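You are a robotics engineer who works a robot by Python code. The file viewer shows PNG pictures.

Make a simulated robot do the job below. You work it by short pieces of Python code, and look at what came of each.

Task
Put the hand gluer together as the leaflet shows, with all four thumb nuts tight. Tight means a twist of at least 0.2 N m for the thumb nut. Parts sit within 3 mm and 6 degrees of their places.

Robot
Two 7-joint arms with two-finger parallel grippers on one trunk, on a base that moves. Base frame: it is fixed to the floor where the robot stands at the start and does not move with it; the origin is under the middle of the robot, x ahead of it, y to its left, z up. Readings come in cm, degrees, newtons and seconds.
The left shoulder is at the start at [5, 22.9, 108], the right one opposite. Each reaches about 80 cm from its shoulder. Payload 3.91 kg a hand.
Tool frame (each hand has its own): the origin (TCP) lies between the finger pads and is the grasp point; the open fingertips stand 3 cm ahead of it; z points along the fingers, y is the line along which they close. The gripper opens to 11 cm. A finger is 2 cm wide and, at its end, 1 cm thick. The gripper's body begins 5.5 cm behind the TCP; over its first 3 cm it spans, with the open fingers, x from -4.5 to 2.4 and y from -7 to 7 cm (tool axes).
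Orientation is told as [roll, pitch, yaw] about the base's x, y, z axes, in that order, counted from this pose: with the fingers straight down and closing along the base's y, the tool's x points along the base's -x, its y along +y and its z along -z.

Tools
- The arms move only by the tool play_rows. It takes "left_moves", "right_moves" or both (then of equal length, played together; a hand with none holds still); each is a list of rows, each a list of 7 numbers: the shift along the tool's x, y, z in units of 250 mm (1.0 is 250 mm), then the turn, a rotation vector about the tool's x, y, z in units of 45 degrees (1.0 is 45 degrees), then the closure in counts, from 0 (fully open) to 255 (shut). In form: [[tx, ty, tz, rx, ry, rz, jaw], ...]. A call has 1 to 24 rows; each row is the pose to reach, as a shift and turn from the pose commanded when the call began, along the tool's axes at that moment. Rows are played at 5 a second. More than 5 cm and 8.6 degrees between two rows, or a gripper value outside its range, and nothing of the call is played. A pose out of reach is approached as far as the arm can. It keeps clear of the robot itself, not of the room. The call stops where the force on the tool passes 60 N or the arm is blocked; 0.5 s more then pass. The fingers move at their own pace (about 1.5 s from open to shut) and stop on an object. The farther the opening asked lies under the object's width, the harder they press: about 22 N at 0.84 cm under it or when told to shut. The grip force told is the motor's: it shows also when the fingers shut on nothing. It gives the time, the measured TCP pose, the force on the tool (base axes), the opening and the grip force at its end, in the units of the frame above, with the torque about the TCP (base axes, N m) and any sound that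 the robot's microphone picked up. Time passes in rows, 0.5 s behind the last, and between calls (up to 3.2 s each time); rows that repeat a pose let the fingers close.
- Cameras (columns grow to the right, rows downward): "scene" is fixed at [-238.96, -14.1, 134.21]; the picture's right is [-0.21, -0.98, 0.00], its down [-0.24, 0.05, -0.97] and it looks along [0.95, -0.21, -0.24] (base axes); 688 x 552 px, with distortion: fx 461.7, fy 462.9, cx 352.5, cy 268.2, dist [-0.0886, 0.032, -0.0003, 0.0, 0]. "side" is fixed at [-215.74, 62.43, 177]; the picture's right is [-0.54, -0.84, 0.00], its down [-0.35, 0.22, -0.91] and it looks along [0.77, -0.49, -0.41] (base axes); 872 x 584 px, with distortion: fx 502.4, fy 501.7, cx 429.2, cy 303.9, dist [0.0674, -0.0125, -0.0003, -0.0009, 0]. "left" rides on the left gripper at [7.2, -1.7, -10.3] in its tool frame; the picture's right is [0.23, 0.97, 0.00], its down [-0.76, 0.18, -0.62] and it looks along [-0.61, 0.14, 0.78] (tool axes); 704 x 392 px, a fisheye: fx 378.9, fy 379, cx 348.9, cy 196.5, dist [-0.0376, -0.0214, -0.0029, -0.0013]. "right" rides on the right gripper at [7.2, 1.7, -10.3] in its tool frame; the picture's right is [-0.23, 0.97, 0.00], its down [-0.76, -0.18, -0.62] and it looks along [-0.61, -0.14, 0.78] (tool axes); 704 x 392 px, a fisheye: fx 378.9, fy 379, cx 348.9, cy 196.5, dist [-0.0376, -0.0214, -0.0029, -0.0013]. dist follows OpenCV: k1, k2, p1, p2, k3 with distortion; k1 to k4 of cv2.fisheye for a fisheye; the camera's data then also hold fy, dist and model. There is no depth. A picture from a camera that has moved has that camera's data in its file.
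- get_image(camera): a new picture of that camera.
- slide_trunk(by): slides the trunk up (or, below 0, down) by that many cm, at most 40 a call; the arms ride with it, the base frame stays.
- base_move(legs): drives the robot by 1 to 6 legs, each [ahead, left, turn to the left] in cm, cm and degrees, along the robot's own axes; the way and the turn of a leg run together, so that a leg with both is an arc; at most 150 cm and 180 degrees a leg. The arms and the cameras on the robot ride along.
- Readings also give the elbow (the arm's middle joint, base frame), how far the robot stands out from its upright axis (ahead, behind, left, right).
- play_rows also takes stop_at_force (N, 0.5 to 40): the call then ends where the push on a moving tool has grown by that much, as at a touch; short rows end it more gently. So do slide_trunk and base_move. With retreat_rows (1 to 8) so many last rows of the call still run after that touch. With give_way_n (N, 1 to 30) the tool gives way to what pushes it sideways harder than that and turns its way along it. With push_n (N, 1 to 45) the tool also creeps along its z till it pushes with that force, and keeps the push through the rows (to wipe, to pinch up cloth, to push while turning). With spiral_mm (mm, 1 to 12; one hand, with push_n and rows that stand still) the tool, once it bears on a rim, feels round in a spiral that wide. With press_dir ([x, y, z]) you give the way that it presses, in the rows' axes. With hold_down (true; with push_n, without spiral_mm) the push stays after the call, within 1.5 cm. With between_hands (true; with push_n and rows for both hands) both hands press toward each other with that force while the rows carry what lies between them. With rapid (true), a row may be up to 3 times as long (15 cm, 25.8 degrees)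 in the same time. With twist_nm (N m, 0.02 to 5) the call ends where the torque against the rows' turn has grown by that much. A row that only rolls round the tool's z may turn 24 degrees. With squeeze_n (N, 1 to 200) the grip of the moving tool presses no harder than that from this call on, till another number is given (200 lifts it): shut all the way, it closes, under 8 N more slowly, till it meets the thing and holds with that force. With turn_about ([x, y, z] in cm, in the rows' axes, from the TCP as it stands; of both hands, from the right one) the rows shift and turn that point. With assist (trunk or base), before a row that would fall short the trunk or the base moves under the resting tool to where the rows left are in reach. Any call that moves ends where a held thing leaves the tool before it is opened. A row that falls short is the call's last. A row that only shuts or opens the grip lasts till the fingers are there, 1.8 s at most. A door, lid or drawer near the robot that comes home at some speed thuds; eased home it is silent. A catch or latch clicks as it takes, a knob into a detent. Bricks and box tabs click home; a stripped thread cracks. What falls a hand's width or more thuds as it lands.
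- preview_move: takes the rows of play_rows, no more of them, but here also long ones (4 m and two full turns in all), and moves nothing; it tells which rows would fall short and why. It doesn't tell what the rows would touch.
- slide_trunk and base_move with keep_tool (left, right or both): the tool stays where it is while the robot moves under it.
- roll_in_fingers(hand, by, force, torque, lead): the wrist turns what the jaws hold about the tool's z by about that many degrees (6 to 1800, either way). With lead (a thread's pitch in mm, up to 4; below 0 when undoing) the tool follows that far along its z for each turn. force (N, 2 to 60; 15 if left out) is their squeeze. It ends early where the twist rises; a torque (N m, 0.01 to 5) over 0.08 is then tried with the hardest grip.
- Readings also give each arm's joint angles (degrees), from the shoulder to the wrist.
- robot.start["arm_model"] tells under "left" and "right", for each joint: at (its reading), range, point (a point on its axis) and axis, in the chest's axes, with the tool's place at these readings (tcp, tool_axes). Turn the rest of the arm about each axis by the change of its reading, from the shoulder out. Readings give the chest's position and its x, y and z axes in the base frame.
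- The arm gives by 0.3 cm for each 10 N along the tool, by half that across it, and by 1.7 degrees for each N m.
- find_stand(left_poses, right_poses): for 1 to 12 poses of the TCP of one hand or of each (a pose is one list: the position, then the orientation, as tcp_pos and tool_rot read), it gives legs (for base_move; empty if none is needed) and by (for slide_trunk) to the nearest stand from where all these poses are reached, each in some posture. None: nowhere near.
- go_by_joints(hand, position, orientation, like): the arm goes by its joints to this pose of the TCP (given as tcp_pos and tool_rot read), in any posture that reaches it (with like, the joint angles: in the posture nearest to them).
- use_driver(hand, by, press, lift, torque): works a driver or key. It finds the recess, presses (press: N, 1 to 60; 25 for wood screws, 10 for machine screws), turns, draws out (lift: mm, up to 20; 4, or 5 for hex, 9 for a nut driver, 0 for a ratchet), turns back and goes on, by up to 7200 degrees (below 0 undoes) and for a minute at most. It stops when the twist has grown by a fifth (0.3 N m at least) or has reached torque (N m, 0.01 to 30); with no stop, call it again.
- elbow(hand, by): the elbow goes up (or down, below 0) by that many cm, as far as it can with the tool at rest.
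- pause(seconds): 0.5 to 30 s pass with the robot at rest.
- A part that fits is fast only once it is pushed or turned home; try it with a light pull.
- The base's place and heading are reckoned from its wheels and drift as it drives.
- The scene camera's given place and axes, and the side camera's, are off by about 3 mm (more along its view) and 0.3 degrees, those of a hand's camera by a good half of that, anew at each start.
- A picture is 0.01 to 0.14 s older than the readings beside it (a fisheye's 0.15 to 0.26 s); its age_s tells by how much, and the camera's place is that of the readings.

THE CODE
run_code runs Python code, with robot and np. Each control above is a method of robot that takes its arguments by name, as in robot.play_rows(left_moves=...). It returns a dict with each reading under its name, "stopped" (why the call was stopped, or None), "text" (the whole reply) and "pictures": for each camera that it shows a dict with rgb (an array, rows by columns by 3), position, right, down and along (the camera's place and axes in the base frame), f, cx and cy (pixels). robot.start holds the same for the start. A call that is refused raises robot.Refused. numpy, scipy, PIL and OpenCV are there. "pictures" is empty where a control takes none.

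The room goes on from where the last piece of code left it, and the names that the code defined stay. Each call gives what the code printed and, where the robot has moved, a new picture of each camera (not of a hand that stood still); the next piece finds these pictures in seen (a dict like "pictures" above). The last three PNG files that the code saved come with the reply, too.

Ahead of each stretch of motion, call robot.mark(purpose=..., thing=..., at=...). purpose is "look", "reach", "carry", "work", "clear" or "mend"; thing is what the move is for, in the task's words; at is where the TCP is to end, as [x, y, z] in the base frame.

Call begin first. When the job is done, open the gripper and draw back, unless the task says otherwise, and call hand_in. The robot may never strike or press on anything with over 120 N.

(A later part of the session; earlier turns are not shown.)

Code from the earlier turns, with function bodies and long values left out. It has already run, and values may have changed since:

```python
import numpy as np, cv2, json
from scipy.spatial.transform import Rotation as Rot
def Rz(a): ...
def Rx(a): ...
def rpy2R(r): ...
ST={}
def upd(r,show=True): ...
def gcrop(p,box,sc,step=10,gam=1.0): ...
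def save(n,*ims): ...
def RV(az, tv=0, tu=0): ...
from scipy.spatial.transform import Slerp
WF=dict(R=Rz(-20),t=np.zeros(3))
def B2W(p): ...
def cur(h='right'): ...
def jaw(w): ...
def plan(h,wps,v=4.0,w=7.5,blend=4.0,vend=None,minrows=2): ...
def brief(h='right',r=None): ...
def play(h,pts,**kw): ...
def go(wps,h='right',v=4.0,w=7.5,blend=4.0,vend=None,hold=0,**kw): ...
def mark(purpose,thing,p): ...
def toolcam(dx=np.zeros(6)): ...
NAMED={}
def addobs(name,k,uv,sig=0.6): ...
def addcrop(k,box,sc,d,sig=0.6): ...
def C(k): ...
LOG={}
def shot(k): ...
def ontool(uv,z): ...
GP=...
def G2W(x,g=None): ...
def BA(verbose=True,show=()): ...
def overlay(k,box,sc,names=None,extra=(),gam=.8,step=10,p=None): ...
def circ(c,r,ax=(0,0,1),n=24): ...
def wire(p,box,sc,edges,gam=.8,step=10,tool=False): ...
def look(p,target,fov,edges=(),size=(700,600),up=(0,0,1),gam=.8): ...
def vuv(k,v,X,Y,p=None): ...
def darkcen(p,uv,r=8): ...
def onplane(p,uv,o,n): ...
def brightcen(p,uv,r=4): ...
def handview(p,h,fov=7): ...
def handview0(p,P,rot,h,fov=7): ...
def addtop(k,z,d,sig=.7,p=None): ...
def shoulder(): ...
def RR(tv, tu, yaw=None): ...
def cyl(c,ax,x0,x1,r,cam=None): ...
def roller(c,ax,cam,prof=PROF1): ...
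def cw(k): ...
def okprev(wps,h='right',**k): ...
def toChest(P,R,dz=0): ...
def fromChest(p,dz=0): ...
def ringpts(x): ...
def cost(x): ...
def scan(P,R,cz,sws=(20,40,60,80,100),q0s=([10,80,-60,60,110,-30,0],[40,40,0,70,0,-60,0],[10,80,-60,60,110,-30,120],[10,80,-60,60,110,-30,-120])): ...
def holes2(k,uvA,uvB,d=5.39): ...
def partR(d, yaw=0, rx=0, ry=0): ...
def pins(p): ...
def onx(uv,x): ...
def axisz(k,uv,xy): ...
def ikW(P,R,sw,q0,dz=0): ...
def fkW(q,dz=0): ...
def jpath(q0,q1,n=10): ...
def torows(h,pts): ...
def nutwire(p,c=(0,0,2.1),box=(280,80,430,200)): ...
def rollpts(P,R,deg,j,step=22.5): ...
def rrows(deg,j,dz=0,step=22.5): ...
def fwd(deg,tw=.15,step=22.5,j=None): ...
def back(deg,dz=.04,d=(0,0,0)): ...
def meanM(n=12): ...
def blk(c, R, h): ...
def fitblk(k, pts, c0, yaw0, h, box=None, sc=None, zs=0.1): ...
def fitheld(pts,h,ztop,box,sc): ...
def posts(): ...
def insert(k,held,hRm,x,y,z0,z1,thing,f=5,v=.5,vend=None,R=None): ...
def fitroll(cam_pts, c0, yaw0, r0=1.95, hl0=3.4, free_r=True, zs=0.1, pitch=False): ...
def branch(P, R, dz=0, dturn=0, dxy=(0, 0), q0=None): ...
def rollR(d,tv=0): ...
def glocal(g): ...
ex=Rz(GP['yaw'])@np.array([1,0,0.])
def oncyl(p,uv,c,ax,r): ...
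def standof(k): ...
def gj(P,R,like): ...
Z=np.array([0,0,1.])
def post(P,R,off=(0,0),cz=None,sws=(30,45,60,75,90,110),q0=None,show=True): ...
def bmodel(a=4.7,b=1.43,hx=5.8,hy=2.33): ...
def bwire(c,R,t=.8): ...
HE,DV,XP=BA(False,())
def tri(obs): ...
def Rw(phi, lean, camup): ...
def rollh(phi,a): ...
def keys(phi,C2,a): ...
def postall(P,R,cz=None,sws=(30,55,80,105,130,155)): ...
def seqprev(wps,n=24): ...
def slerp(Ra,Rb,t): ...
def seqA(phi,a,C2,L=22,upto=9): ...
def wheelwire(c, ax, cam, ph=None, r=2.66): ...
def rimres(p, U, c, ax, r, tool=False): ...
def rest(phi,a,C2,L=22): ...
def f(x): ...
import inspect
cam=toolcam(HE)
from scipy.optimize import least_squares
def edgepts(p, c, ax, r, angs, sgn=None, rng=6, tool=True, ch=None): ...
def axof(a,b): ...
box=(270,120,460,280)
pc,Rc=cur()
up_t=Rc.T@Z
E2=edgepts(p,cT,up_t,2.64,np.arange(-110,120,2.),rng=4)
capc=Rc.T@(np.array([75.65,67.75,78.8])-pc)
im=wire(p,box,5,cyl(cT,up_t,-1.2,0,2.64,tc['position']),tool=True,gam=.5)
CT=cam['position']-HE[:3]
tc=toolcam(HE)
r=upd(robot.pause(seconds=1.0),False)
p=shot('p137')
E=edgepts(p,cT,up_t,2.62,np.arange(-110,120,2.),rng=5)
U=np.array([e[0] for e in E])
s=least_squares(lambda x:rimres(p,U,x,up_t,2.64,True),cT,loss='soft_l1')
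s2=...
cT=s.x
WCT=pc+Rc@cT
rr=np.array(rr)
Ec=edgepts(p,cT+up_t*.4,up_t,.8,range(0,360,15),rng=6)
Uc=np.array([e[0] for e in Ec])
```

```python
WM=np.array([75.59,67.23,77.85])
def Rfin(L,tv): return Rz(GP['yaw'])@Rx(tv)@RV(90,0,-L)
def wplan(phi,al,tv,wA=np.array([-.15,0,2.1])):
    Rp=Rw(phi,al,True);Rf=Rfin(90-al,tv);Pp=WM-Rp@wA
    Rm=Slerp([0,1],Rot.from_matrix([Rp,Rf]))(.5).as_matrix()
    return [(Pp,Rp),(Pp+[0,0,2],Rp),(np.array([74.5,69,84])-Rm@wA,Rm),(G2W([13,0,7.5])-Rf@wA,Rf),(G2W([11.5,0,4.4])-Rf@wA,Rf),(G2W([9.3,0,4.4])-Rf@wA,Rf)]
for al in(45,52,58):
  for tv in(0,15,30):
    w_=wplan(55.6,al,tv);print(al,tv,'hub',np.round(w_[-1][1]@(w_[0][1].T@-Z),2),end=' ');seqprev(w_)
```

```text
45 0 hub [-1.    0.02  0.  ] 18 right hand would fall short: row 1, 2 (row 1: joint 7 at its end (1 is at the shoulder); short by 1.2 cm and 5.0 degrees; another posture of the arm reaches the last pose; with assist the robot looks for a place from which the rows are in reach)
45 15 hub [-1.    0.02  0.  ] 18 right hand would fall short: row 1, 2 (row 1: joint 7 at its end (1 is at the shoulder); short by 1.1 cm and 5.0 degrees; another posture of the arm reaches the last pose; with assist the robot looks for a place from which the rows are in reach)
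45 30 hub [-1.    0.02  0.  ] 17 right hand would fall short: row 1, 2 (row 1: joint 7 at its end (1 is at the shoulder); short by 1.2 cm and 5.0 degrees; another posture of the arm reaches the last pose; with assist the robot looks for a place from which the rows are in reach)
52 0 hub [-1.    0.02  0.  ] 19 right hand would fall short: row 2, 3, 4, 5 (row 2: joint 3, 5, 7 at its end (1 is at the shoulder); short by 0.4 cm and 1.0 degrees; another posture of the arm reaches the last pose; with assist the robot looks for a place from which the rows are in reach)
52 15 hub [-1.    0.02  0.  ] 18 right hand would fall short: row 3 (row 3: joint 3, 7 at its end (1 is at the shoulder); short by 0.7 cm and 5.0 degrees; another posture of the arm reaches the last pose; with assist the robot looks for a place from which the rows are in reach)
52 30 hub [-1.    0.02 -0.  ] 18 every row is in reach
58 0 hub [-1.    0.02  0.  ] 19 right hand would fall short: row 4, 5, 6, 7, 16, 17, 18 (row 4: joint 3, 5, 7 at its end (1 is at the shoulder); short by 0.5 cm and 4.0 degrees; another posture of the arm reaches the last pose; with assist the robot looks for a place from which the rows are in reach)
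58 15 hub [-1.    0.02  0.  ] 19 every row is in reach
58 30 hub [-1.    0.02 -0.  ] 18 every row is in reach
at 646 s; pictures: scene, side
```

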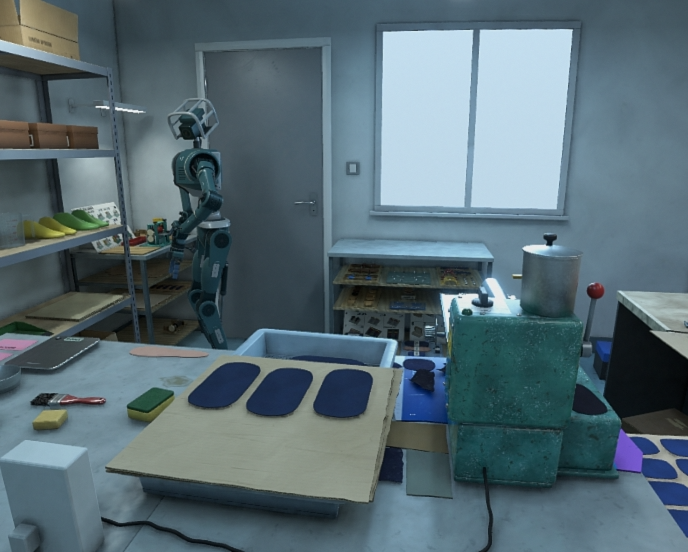

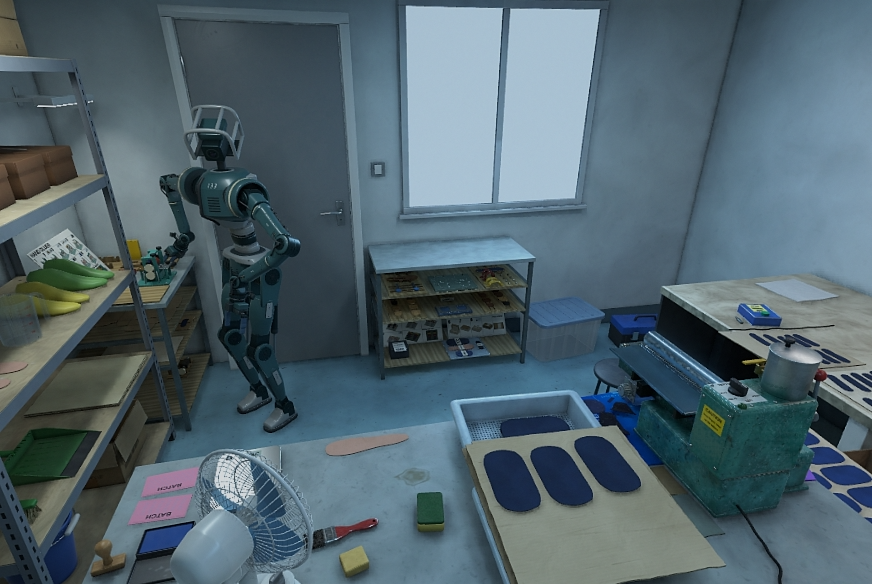

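```python
for phi in(35.6,75.6,95.6):
 for al in(45,55):
  for tv in(15,30):
    w_=wplan(phi,al,tv);print(phi,al,tv,end=' ')
    pts=plan('right',w_,v=2,w=6,blend=.5);idx=np.unique(np.linspace(0,len(pts)-1,25)[1:].round().astype(int))
    print(len(pts),robot.preview_move(right_moves=torows('right',[pts[i] for i in idx]))['text'][:170])
for phi in(35.6,55.6,75.6,95.6):
  for al in(45,55):
    w_=wplan(phi,al,20);print(phi,al);post(*w_[0],sws=(110,130,150),q0=ST['right_joint angles'])
```

```text
35.6 45 15 26 right hand would fall short: row 3, 4, 5, 6, 7, 8, 9 (row 3: joint 5, 7 at its end (1 is at the shoulder); short by 0.7 cm and 7.0 degrees; another posture of the arm rea
35.6 45 30 26 right hand would fall short: row 3, 4, 5, 6, 7, 8 (row 3: joint 5, 7 at its end (1 is at the shoulder); short by 0.7 cm and 6.0 degrees; another posture of the arm reache
35.6 55 15 26 right hand would fall short: row 3, 4, 5, 6, 7, 8, 9, 10, 11 (row 3: joint 5, 7 at its end (1 is at the shoulder); short by 0.8 cm and 7.0 degrees; another posture of the
35.6 55 30 26 right hand would fall short: row 3, 4, 5, 6, 7, 8, 9, 10 (row 3: joint 5, 7 at its end (1 is at the shoulder); short by 0.7 cm and 7.0 degrees; another posture of the arm
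75.6 45 15 27 every row is in reach
75.6 45 30 26 every row is in reach
75.6 55 15 27 every row is in reach
75.6 55 30 26 every row is in reach
95.6 45 15 31 every row is in reach
95.6 45 30 30 every row is in reach
95.6 55 15 32 every row is in reach
95.6 55 30 30 every row is in reach
35.6 45
35.6 55
55.6 45
55.6 55
75.6 45
75.6 55
95.6 45
95.6 55
at 646 s; pictures: scene, side
```

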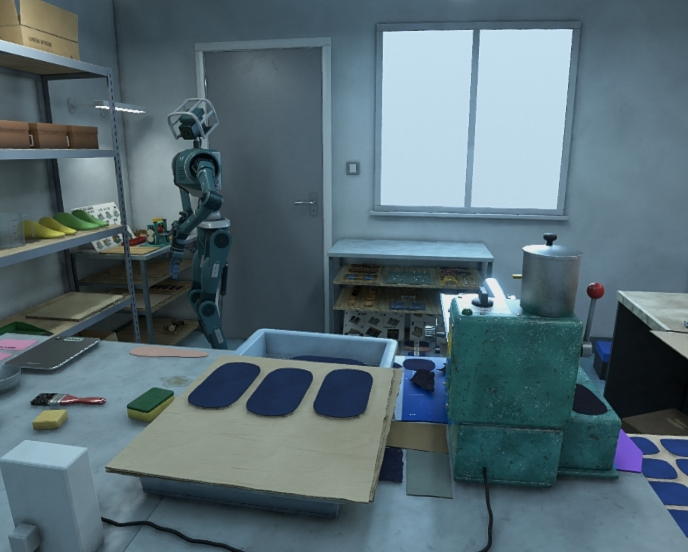

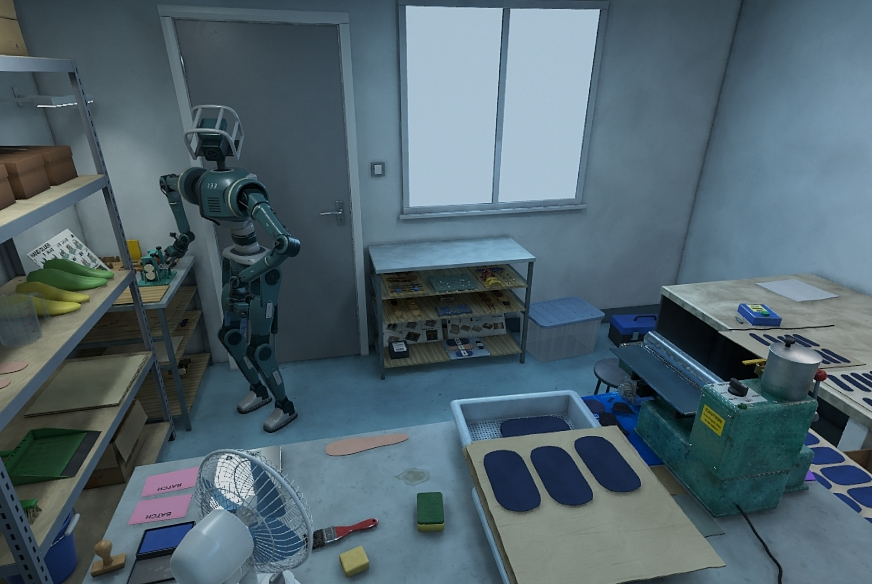

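```python
AL=50;wA=np.array([-.45,0,2.3]);Rp=Rw(75.6,AL,True);Pp=WM-Rp@wA
seqprev(wplan(75.6,AL,20,wA))
pc,Rc=cur();Rm=Slerp([0,1],Rot.from_matrix([Rc,Rp]))(.4).as_matrix()
wps=[(pc+(Pp-pc)*.35+[0,0,.7],Rm,jaw(7.3)),(Pp+[0,0,.35],Rp,jaw(7.3))]
if okprev(wps,v=1.2,w=5,blend=1):
    mark('mend','hand wheel',Pp)
    r=go(wps,v=1.2,w=5,blend=1,hold=2,stop_at_force=6)
    p=shot('p138');pc,Rc=cur();up_t=Rc.T@Z
    box=(240,20,460,220)
    cT=Rc.T@(WCT-pc)
    save('a.png',wire(p,box,4,cyl(cT,up_t,-.9,0,2.64,tc['position']),tool=True,gam=.5))
```

```text
19 every row is in reach
6 rows: every row is in reach
t 648.7 stop None | p [75.26 65.83 80.23] rpy [ -0.3  50.1 165.6] F [1.2 0.4 0.6] M [-0.01  0.02  0.01] w 7.34 g 0.0
   q [11.7, 83.7, -115.7, 91.8, 139.0, 65.2, -173.1] elbow [ 68.8  58.7 121.4] chest z 126.7
   >> right_mean force: [-0.15, 0.02, 0.04]
   >> right joints allow a turn about the tool's z of: [340.0, 0.0]
p138 cam in tool [  7.07   1.67 -10.4 ] rot [-0.12  0.12  0.14]
at 649 s; pictures: scene, right, side, a.png
```

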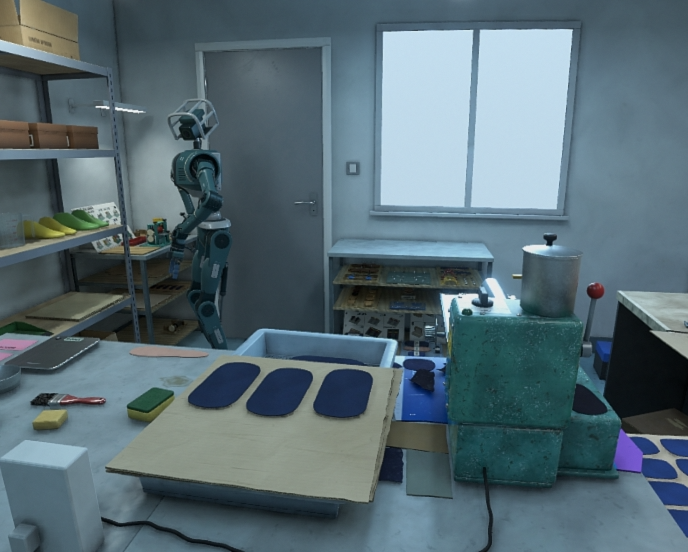

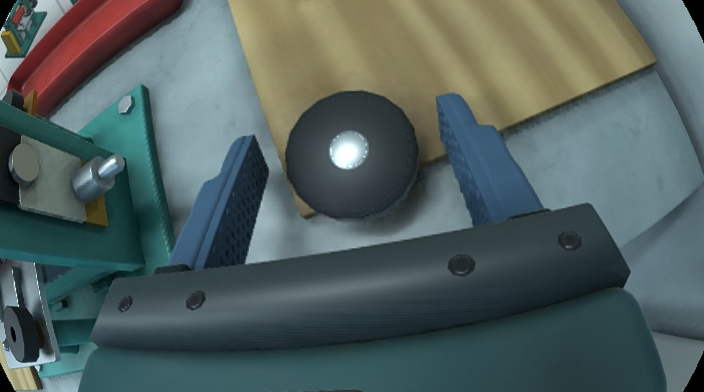

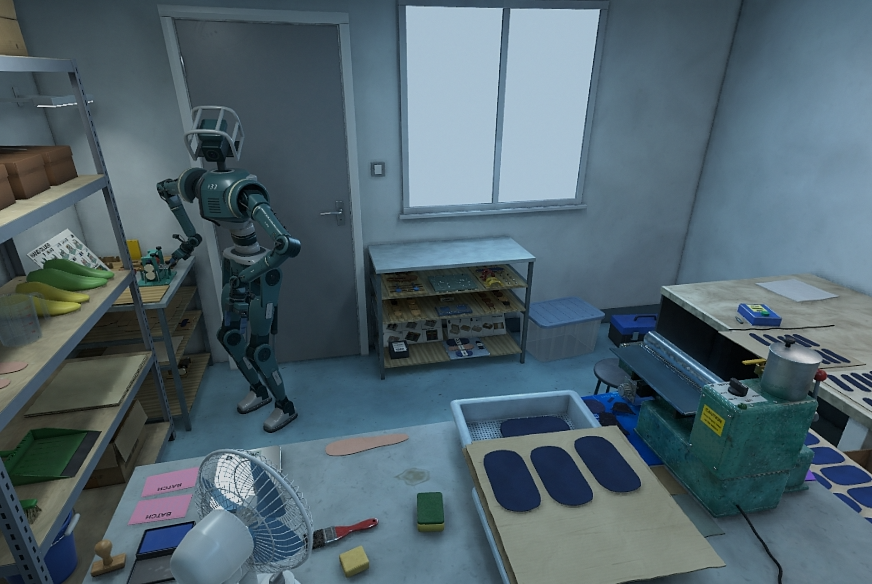

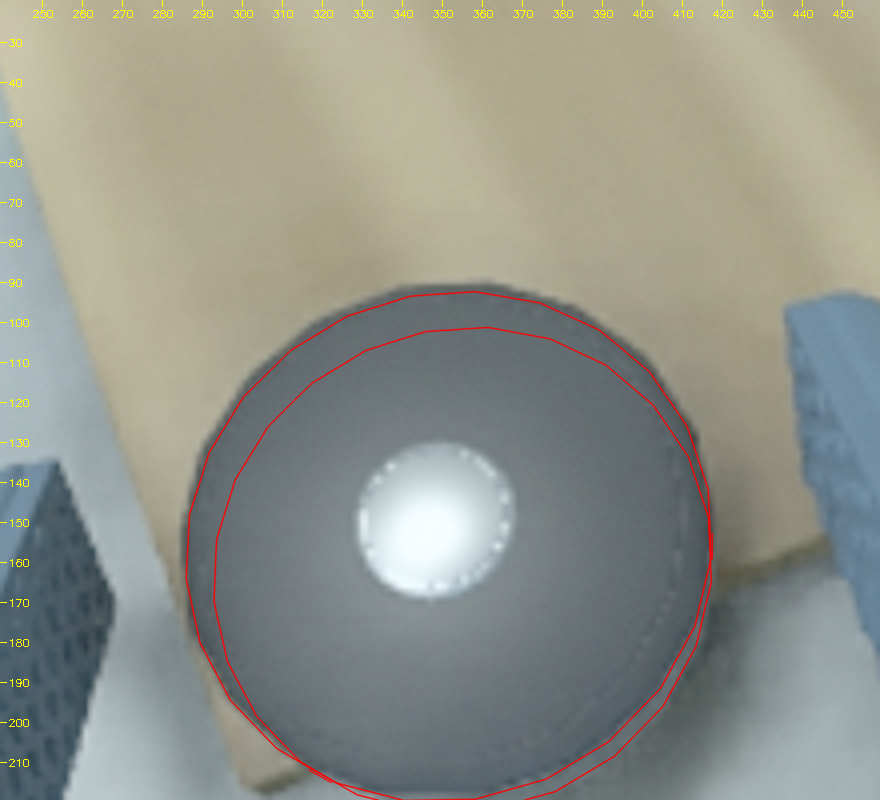

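```python
E=edgepts(p,cT,up_t,2.66,np.arange(-100,101,3.),rng=4);U=np.array([e[0] for e in E])
for r_ in(2.62,2.64,2.66):
    s=least_squares(lambda x:rimres(p,U,x,up_t,r_,True),cT,loss='soft_l1');print(r_,s.x,pc+Rc@s.x,np.sqrt(np.mean(s.fun**2)))
Ec=edgepts(p,cT+up_t*.4,up_t,.73,range(0,360,15),rng=4);Uc=np.array([e[0] for e in Ec])
s3=least_squares(lambda x:rimres(p,Uc,x,up_t,.73,True),cT+up_t*.4,loss='soft_l1');print('cap',s3.x,pc+Rc@s3.x,np.sqrt(np.mean(s3.fun**2)))
box=(240,70,460,240)
im=wire(p,box,4.5,circ(s.x,2.66,up_t)+circ(s3.x,.73,up_t),tool=True,gam=.5);save('a.png',im)
save('b.png',gcrop(p,(0,70,190,290),4.5,10,.7))
seqprev(wplan(75.6,AL,20,wA));
```

```text
2.62 [-0.25  0.01  2.05] [75.61 67.2  78.73] 0.35004384821990725
2.64 [-0.3  -0.    2.14] [75.61 67.24 78.62] 0.3500438469101219
2.66 [-0.36 -0.02  2.24] [75.61 67.28 78.52] 0.3500438468492276
cap [0.11 0.05 1.63] [75.63 67.1  79.27] 0.37614096217549753
17 every row is in reach
at 649 s; pictures: scene, side, a.png, b.png
```

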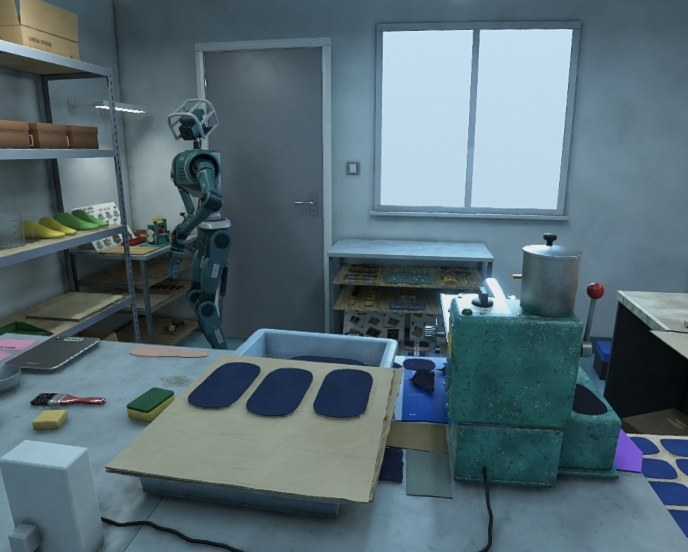

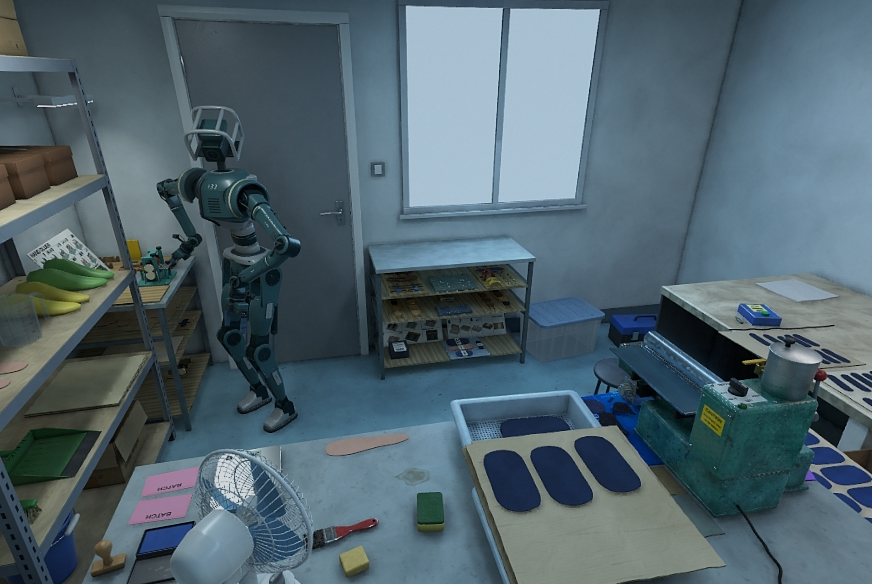

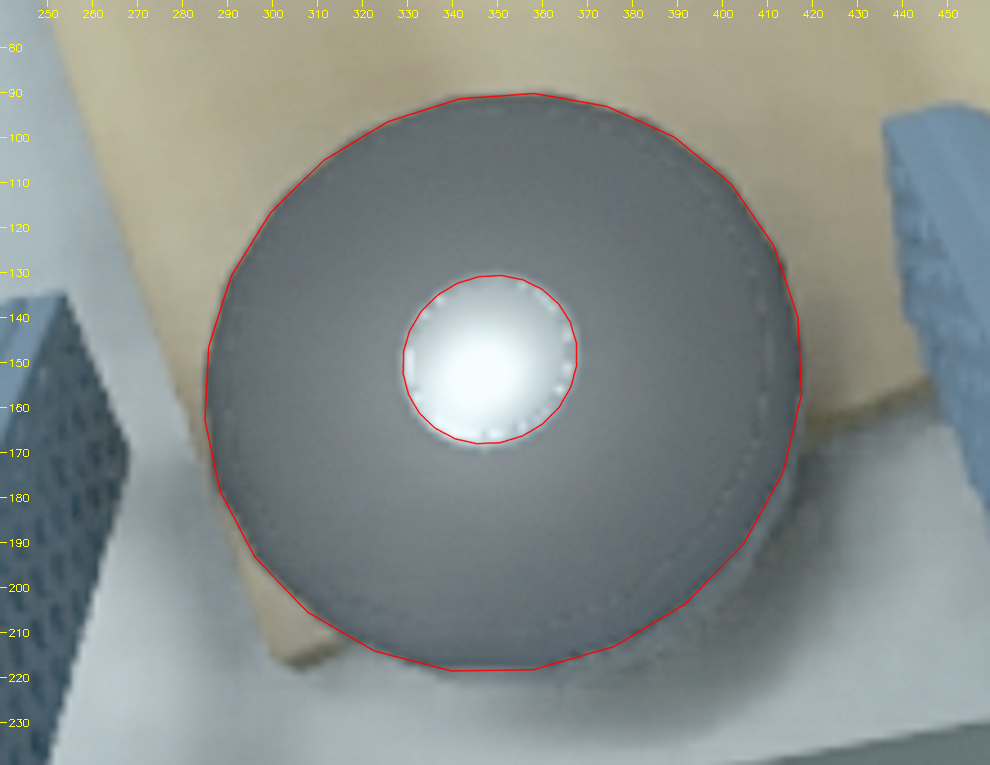

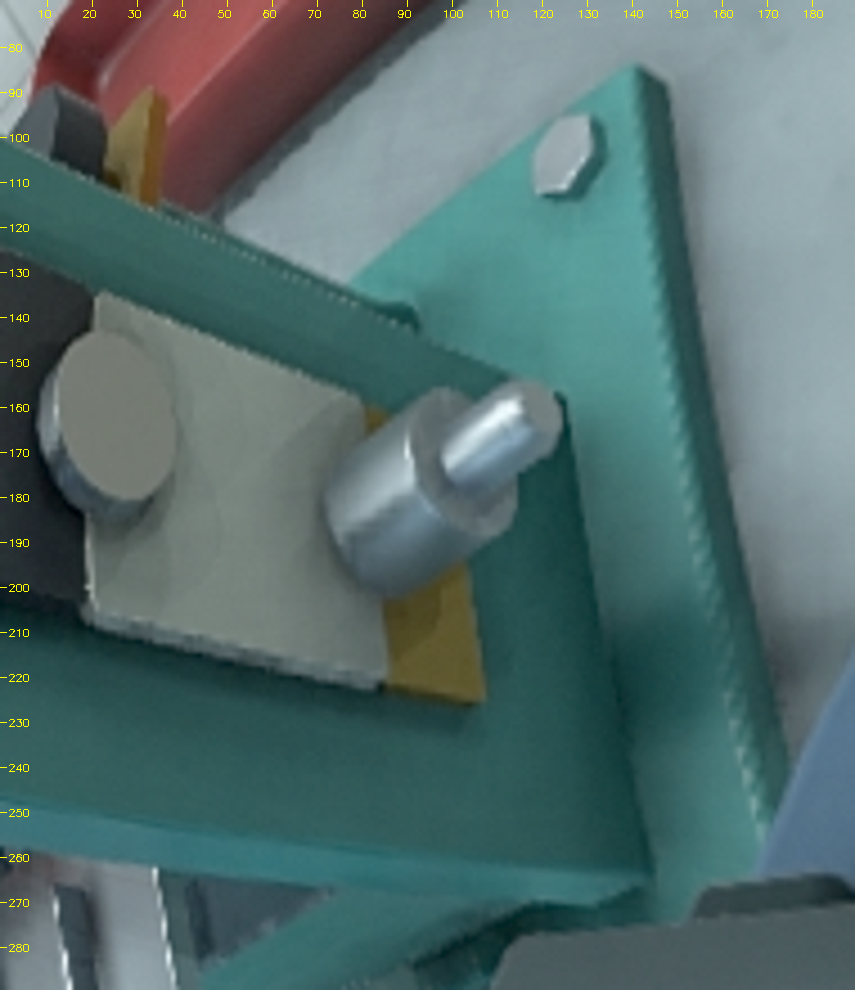

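```python
pc,Rc=cur();Pg=np.array([75.61,67.26,77.9])-Rp@wA;print(Pg-pc)
mark('mend','hand wheel',Pg)
r=play('right',[(pc+(Pg-pc)*f,Rp,jaw(w)) for f,w in((.45,6.9),(.8,6.5),(1,6.2))],stop_at_force=4)
pc,Rc=cur();r=play('right',[(pc,Rc,jaw(4.3))]*2)
p=shot('p139');pc,Rc=cur();up_t=Rc.T@Z
cT=Rc.T@(np.array([75.61,67.28,78.52])-pc)
save('a.png',wire(p,box,4.5,circ(cT,2.66,up_t),tool=True,gam=.5))
```

```text
[-0.02  0.   -0.51]
t 649.7 stop None | p [75.26 65.89 79.57] rpy [ -0.1  50.3 165.3] F [0.2 0.4 0.5] M [-0.01 -0.06 -0.01] w 6.2 g 0.2
   q [11.5, 82.6, -115.6, 90.8, 139.7, 65.2, -173.0] elbow [ 68.8  58.8 120.5] chest z 126.7
   >> right joints allow a turn about the tool's z of: [340.0, 0.0]
t 650.4 stop None | p [75.15 65.94 79.64] rpy [  0.1  50.  165.4] F [ 0.2 -0.2 -0.4] M [0.01 0.   0.  ] w 5.25 g 21.2
   q [11.7, 82.9, -115.4, 91.0, 139.7, 64.7, -173.3] elbow [ 68.7  58.8 121. ] chest z 126.7
   >> right_mean force: [-0.28, -0.1, 0.67]
   >> right joints allow a turn about the tool's z of: [340.0, 0.0]
p139 cam in tool [  7.29   1.9  -10.32] rot [0.1 0.1 0.1]
at 650 s; pictures: scene, right, side, a.png
```

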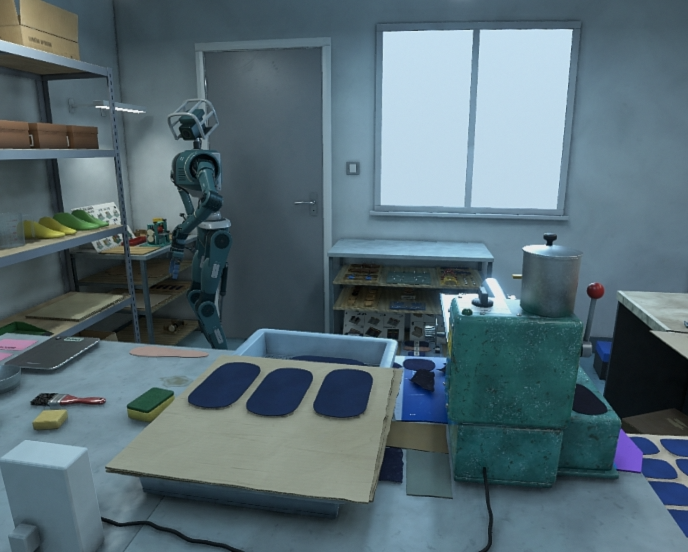

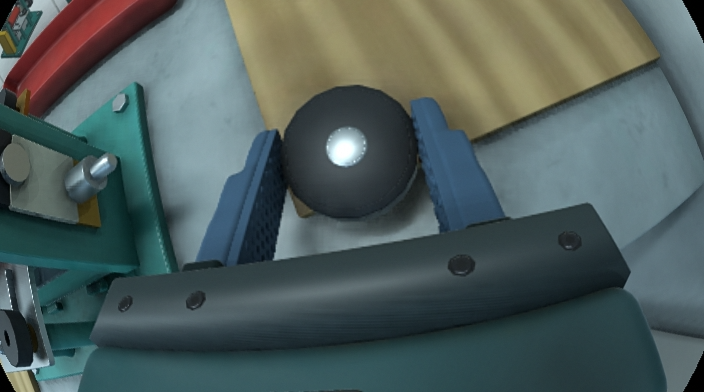

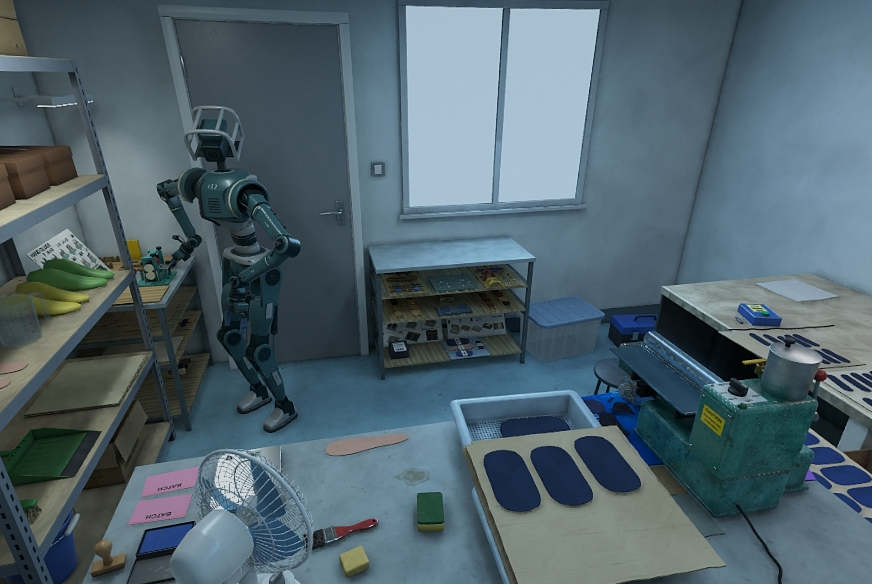

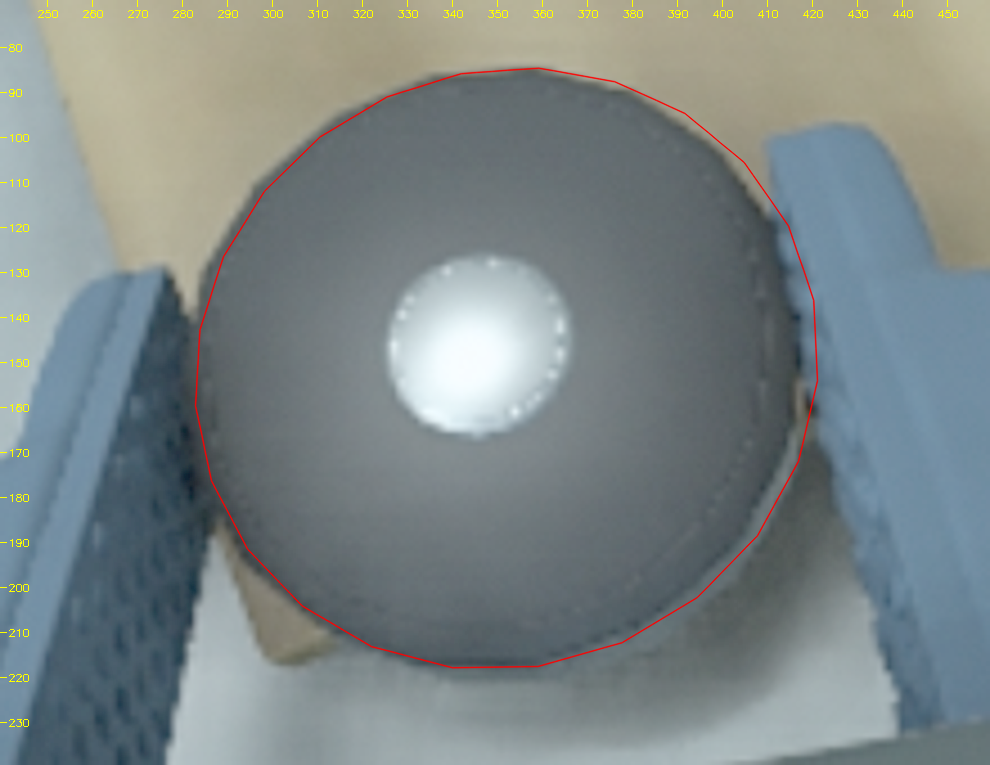

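```python
def fitwheel(p,c0,a0,show=None,angs=np.r_[-100:-94:3.,-72:101:3.]):
    E=edgepts(p,c0,a0,2.66,angs,rng=5);U=np.array([e[0] for e in E])
    s=least_squares(lambda x:rimres(p,U,x,a0,2.66,True),c0,loss='soft_l1',f_scale=.5)
    Ec=edgepts(p,s.x+a0*.45,a0,.75,range(0,360,15),rng=4);Uc=np.array([e[0] for e in Ec])
    s3=least_squares(lambda x:rimres(p,Uc,s.x+a0*.45+x[0]*np.array([0,1,0])+x[1]*np.cross([0,1,0],a0),a0,x[2],True),[0,0,.75],loss='soft_l1')
    print('rim',s.x,round(np.sqrt(np.mean(s.fun**2)),2),'cap offset y, across, r',np.round(s3.x,3),round(np.sqrt(np.mean(s3.fun**2)),2),'cap px',Uc.mean(0))
    return s.x
for k in('p137','p138'):
    Rk=WF['R'].T@rpy2R(LOG[k]['rot']);fitwheel(C(k),Rk.T@(np.array([75.6,67.25,78.45])-B2W(LOG[k]['pos'])),Rk.T@Z)
cW=fitwheel(p,cT,up_t);aW=up_t.copy();print(aW,np.degrees(np.arctan2(aW[0],-aW[2])))
save('a.png',wire(p,box,4.5,circ(cW,2.66,aW),tool=True,gam=.5))
```

```text
rim [-2.31 -0.03  0.69] 0.61 cap offset y, across, r [ 0.04 -0.    0.73] 0.84 cap px [357.52 213.83]
rim [-0.34 -0.01  2.19] 0.7 cap offset y, across, r [0.03 0.06 0.75] 0.34 cap px [347.8  148.66]
rim [-0.02 -0.02  2.02] 1.42 cap offset y, across, r [0.   0.11 0.75] 0.37 cap px [345.33 144.46]
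[ 0.77  0.   -0.64] 50.00004297036062
at 650 s; pictures: a.png
```

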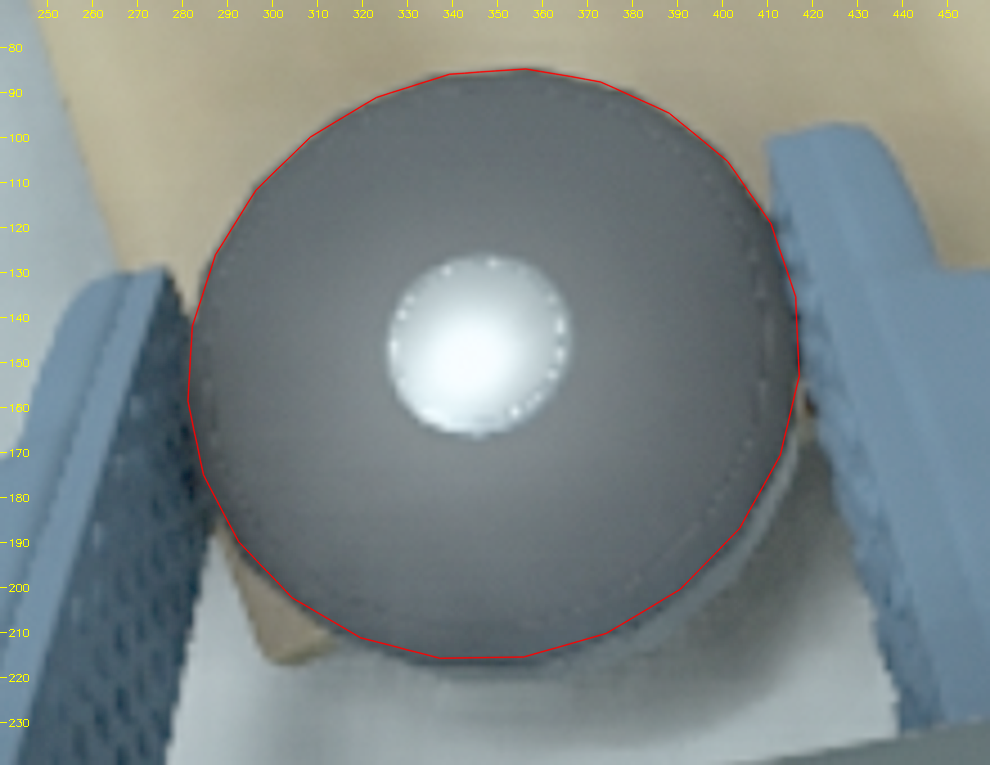

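```python
hE=cW-aW*1.45;TV=20;Rf=Rfin(40,TV);pc,Rc=cur();print(Rf@aW,ex)
Rm=Slerp([0,1],Rot.from_matrix([Rc,Rf]))(.45).as_matrix()
upd_=np.array([0,-np.sin(np.radians(TV)),np.cos(np.radians(TV))])
Ph=G2W(np.array([11.0,0,4.4])+4.3*upd_)-Rf@hE
wps=[(pc+[0,0,1.5],Slerp([0,1],Rot.from_matrix([Rc,Rf]))(.04).as_matrix()),(np.array([73.5,67.8,83])-Rm@hE,Rm),(Ph,Rf)]
seqprev(wps+[(G2W([10.5,0,4.4])-Rf@hE,Rf),(G2W([8.2,0,4.4])-Rf@hE,Rf)])
if okprev(wps,v=2,w=6,blend=1.5):
    mark('carry','hand wheel',G2W([8.42,0,4.4])-Rf@hE)
    r=go(wps,v=2,w=6,blend=1.5,hold=3)
    p=shot('p140')
    save('a.png',gcrop(p,(170,0,530,240),3,20,.7))
```

```text
[ 1.   -0.02 -0.  ] [ 1.   -0.02  0.  ]
17 every row is in reach
20 rows: every row is in reach
t 655.1 stop None | p [71.31 67.93 86.77] rpy [-25.4 -37.1 104.7] F [ 0.1 -0.3 -0.4] M [0.   0.   0.02] w 5.25 g 21.1
   q [5.5, 93.9, -105.1, 70.7, 51.2, 65.1, -12.9] elbow [ 69.7  58.3 126.9] chest z 126.7
   >> right_mean force: [0.09, 0.11, -0.16]
   >> right joints allow a turn about the tool's z of: [180.0, -160.0]
p140 cam in tool [  7.46   1.75 -10.31] rot [ 0.04 -0.03  0.19]
at 655 s; pictures: scene, right, side, a.png
```

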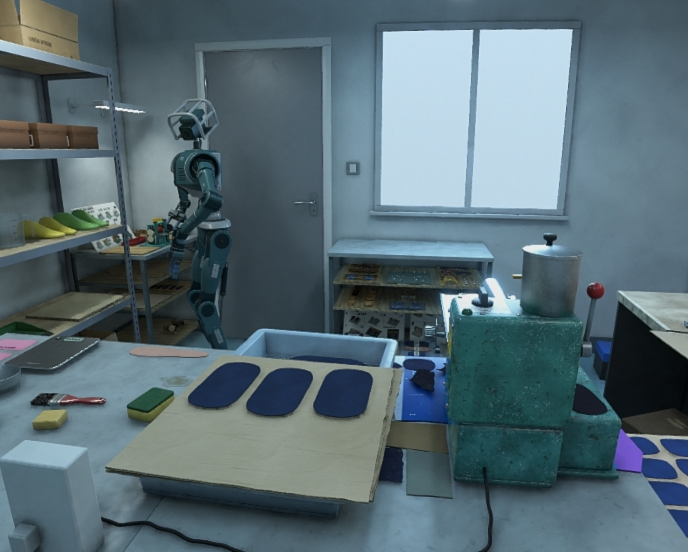

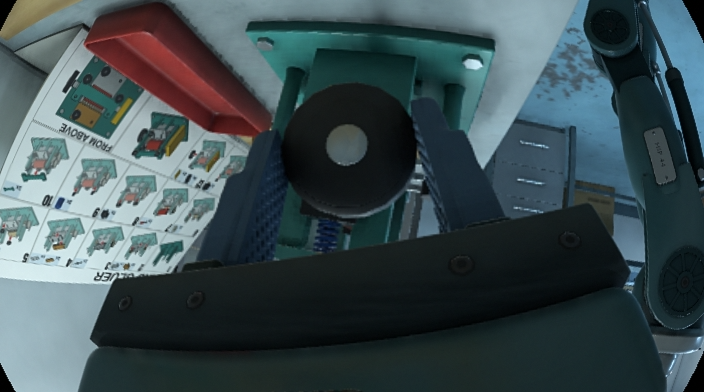

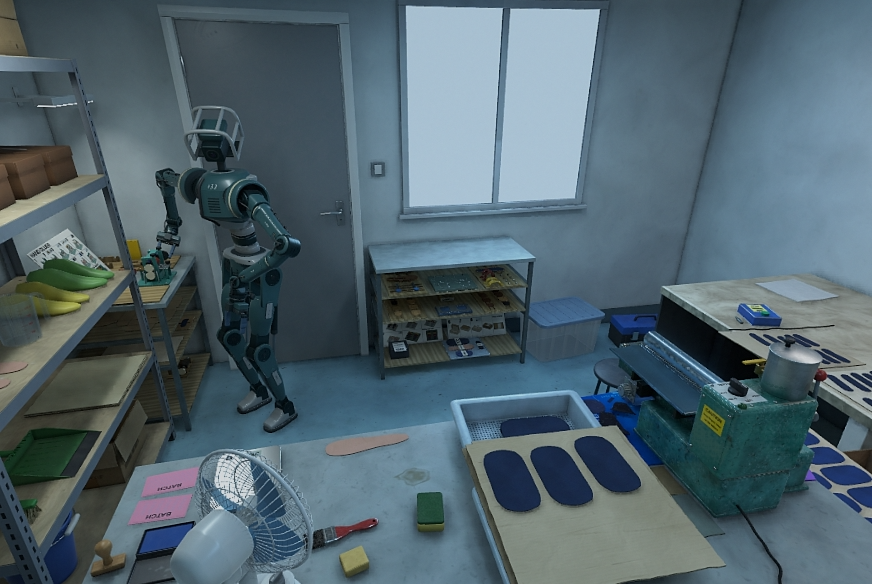

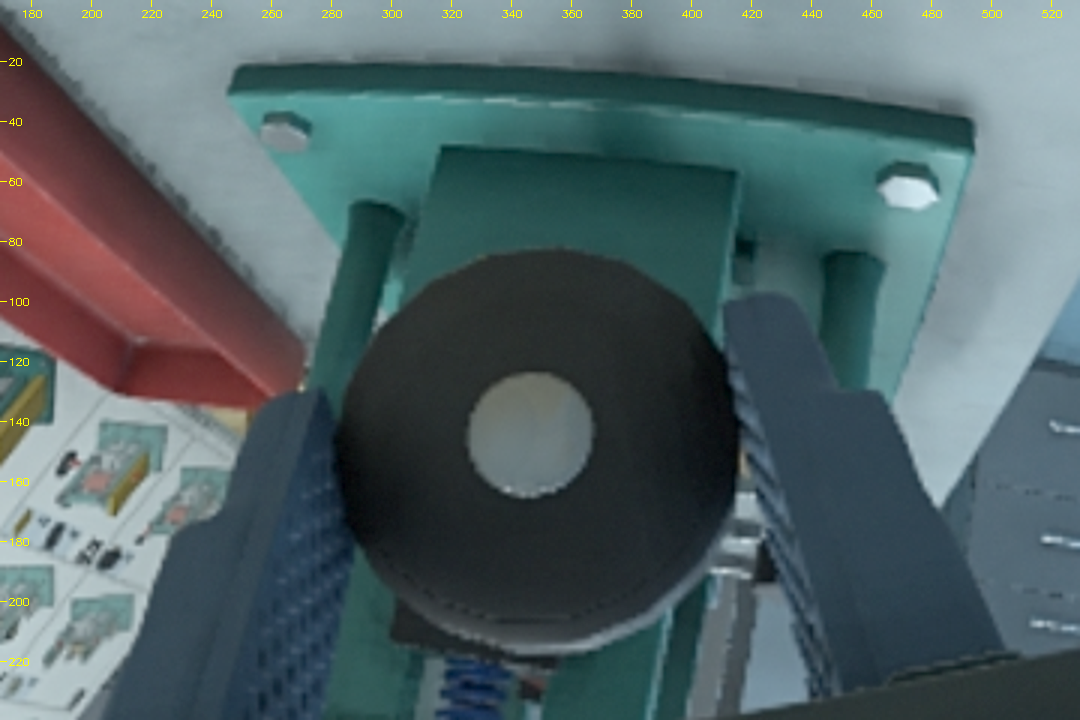

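```python
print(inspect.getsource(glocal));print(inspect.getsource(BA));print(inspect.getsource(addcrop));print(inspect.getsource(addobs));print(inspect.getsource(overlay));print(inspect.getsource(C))
print(type(NAMED));print(GP)
print({k:np.round(v,2).tolist() for k,v in glocal(GP).items()})
```

```text
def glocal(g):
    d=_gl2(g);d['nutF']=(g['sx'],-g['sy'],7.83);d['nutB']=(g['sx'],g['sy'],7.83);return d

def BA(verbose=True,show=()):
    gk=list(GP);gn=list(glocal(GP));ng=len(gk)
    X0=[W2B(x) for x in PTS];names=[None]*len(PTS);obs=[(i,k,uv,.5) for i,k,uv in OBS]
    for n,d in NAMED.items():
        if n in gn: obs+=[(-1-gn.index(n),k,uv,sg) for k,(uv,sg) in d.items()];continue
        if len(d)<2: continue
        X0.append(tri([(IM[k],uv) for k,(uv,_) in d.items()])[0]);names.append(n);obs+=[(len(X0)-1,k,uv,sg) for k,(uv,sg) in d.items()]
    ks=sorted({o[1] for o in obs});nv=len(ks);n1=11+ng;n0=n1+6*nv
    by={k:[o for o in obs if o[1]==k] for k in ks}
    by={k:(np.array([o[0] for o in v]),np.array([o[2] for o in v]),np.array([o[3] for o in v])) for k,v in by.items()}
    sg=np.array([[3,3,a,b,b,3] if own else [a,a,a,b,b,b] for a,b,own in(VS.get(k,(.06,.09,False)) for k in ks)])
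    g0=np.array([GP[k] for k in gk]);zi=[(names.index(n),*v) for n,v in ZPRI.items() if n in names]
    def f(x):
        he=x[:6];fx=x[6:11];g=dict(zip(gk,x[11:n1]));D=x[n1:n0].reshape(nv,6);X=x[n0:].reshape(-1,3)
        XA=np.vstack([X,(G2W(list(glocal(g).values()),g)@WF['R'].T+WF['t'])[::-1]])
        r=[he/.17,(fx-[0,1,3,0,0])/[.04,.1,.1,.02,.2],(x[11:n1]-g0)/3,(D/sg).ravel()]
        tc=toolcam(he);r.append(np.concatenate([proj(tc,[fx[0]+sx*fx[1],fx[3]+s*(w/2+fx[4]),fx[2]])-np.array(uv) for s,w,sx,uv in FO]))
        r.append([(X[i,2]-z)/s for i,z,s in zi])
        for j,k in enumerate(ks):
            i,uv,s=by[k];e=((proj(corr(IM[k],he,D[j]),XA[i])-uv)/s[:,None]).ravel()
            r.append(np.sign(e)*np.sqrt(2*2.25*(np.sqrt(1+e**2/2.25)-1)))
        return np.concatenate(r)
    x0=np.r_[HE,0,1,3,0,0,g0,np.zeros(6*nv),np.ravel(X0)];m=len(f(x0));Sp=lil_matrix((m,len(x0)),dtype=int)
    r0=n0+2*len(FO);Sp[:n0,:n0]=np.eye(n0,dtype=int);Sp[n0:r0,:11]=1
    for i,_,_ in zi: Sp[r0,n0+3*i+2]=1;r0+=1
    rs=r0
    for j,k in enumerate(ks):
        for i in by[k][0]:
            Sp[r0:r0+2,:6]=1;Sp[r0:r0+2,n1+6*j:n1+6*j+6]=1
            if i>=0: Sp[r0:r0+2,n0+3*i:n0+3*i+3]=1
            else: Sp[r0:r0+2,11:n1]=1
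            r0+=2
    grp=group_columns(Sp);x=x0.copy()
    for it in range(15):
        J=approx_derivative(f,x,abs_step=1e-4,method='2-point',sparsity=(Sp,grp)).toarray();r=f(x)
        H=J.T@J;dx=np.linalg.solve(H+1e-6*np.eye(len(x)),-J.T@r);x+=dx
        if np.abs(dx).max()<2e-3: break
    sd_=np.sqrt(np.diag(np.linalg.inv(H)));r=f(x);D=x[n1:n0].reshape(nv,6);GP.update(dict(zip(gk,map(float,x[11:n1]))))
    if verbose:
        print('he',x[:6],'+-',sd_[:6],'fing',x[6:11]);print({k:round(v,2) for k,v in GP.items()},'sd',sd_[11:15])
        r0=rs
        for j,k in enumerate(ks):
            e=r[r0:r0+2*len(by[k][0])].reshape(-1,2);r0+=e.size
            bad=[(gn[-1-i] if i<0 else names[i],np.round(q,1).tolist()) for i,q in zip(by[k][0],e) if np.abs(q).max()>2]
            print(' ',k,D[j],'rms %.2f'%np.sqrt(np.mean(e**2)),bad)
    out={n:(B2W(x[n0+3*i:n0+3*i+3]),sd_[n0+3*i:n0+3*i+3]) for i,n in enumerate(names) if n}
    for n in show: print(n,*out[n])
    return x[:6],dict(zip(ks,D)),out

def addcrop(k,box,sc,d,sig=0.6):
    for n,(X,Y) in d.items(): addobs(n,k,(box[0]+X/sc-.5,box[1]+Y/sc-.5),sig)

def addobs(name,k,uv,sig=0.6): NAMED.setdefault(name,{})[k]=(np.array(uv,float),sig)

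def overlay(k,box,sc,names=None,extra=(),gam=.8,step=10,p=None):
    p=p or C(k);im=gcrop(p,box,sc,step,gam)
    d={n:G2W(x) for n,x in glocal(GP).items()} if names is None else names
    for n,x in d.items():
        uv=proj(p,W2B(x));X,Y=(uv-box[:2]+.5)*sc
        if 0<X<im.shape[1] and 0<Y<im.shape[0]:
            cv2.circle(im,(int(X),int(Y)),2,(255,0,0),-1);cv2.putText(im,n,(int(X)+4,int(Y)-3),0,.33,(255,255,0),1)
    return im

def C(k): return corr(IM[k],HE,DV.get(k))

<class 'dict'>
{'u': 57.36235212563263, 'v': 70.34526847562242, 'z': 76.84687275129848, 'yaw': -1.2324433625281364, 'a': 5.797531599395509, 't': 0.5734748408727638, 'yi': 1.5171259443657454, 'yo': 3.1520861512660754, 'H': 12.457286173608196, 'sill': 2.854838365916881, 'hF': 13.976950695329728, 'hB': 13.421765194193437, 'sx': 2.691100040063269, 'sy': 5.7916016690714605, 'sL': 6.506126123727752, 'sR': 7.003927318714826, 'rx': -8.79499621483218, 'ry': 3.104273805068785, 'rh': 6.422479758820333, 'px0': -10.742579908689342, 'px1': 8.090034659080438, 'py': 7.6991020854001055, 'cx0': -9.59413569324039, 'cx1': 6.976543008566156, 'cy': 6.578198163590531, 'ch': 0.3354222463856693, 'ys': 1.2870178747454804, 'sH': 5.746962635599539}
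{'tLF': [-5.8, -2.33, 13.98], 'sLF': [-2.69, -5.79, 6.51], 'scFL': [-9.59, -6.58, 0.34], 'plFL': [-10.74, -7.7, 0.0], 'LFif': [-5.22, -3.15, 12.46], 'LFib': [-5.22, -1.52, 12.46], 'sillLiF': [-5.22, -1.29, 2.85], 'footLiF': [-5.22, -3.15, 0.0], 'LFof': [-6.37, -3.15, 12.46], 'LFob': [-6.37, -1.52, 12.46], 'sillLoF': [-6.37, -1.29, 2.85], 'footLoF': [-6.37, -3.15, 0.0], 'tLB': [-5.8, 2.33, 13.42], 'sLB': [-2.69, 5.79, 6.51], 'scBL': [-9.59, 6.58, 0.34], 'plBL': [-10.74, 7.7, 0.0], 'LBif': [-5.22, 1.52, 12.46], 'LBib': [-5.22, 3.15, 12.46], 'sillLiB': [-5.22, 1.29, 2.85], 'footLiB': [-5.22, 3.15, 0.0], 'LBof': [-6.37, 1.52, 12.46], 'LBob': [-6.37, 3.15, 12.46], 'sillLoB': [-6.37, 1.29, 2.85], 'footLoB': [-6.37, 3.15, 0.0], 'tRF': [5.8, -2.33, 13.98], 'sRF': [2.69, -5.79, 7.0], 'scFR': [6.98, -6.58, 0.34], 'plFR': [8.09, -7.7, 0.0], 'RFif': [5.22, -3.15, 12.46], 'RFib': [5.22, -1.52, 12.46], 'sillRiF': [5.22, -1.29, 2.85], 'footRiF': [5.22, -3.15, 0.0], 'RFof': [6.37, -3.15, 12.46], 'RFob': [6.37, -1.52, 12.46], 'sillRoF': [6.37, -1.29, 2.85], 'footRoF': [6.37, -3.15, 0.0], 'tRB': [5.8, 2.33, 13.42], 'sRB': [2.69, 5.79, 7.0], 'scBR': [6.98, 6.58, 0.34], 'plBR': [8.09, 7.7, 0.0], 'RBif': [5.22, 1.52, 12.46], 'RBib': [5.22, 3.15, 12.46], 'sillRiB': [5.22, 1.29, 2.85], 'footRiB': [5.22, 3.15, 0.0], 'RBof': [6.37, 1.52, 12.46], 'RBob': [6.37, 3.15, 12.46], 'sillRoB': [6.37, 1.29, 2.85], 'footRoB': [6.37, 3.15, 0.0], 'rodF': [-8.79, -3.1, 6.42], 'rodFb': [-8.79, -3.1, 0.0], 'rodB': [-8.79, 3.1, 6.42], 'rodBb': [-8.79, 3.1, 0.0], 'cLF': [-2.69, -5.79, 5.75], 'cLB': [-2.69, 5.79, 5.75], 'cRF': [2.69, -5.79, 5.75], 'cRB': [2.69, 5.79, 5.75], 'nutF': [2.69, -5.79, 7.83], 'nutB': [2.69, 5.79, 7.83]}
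at 655 s; pictures: none, as the robot has not moved
```

```python
sel=['scFR','scBR','plFR','plBR','footRoF','footRoB','sillRoF','sillRoB','nutF','nutB']
gl=glocal(GP);nm={n:G2W(gl[n]) for n in sel};nm['tip']=G2W([9.55,0,4.4]);nm['col']=G2W([8.42,0,4.4])
bA=(235,10,505,100);save('a.png',overlay('p140',bA,5,nm,gam=.55))
bB=(0,70,200,300);save('b.png',overlay('p138',bB,4.5,nm,gam=.6));save('c.png',overlay('p139',bB,4.5,nm,gam=.6))
print({n:list(NAMED.get(n,{})) for n in sel});print([n for n in NAMED if n not in gl])
```

```text
{'scFR': ['p5', 'p2', 'p9', 'p10', 'p33', 'p55', 'p108', 'p114', 'p121', 'p122', 'p124'], 'scBR': ['p5', 'p2', 'p9', 'p10', 'p40', 'p45', 'p46', 'p47', 'p51', 'p52'], 'plFR': ['p5', 'p2', 'p9', 'p10', 'p33', 'p55', 'p108', 'p114'], 'plBR': ['p9', 'p10', 'p40', 'p45', 'p46', 'p47', 'p51', 'p52'], 'footRoF': ['p12', 'p33', 'p51', 'p52'], 'footRoB': ['p40'], 'sillRoF': [], 'sillRoB': ['p9', 'p10'], 'nutF': ['p68', 'p80', 'p93', 'p108', 'p114', 'p124'], 'nutB': ['p68', 'p80', 'p81', 'p82', 'p84', 'p93', 'p97', 'p108']}
['n1', 'n2', 'n4', 'gNL', 'gNR', 'gFR', 'gFL', 'gbNL', 'gbNR', 'BbNL', 'BtNL', 'BtNR', 'AtNL', 'AtNR', 'AtFR', 'AtFL', 'AbNL', 'AbNR', 'BbFL', 'n3', 'BtFL', 'BtFR', 'trBL', 'trBR', 'trFR', 'trFL', 'trbFL', 'trbBL', 'scrL', 'scrR', 'tabL', 'tabR', 'whl']
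at 655 s; pictures: a.png, b.png, c.png
```

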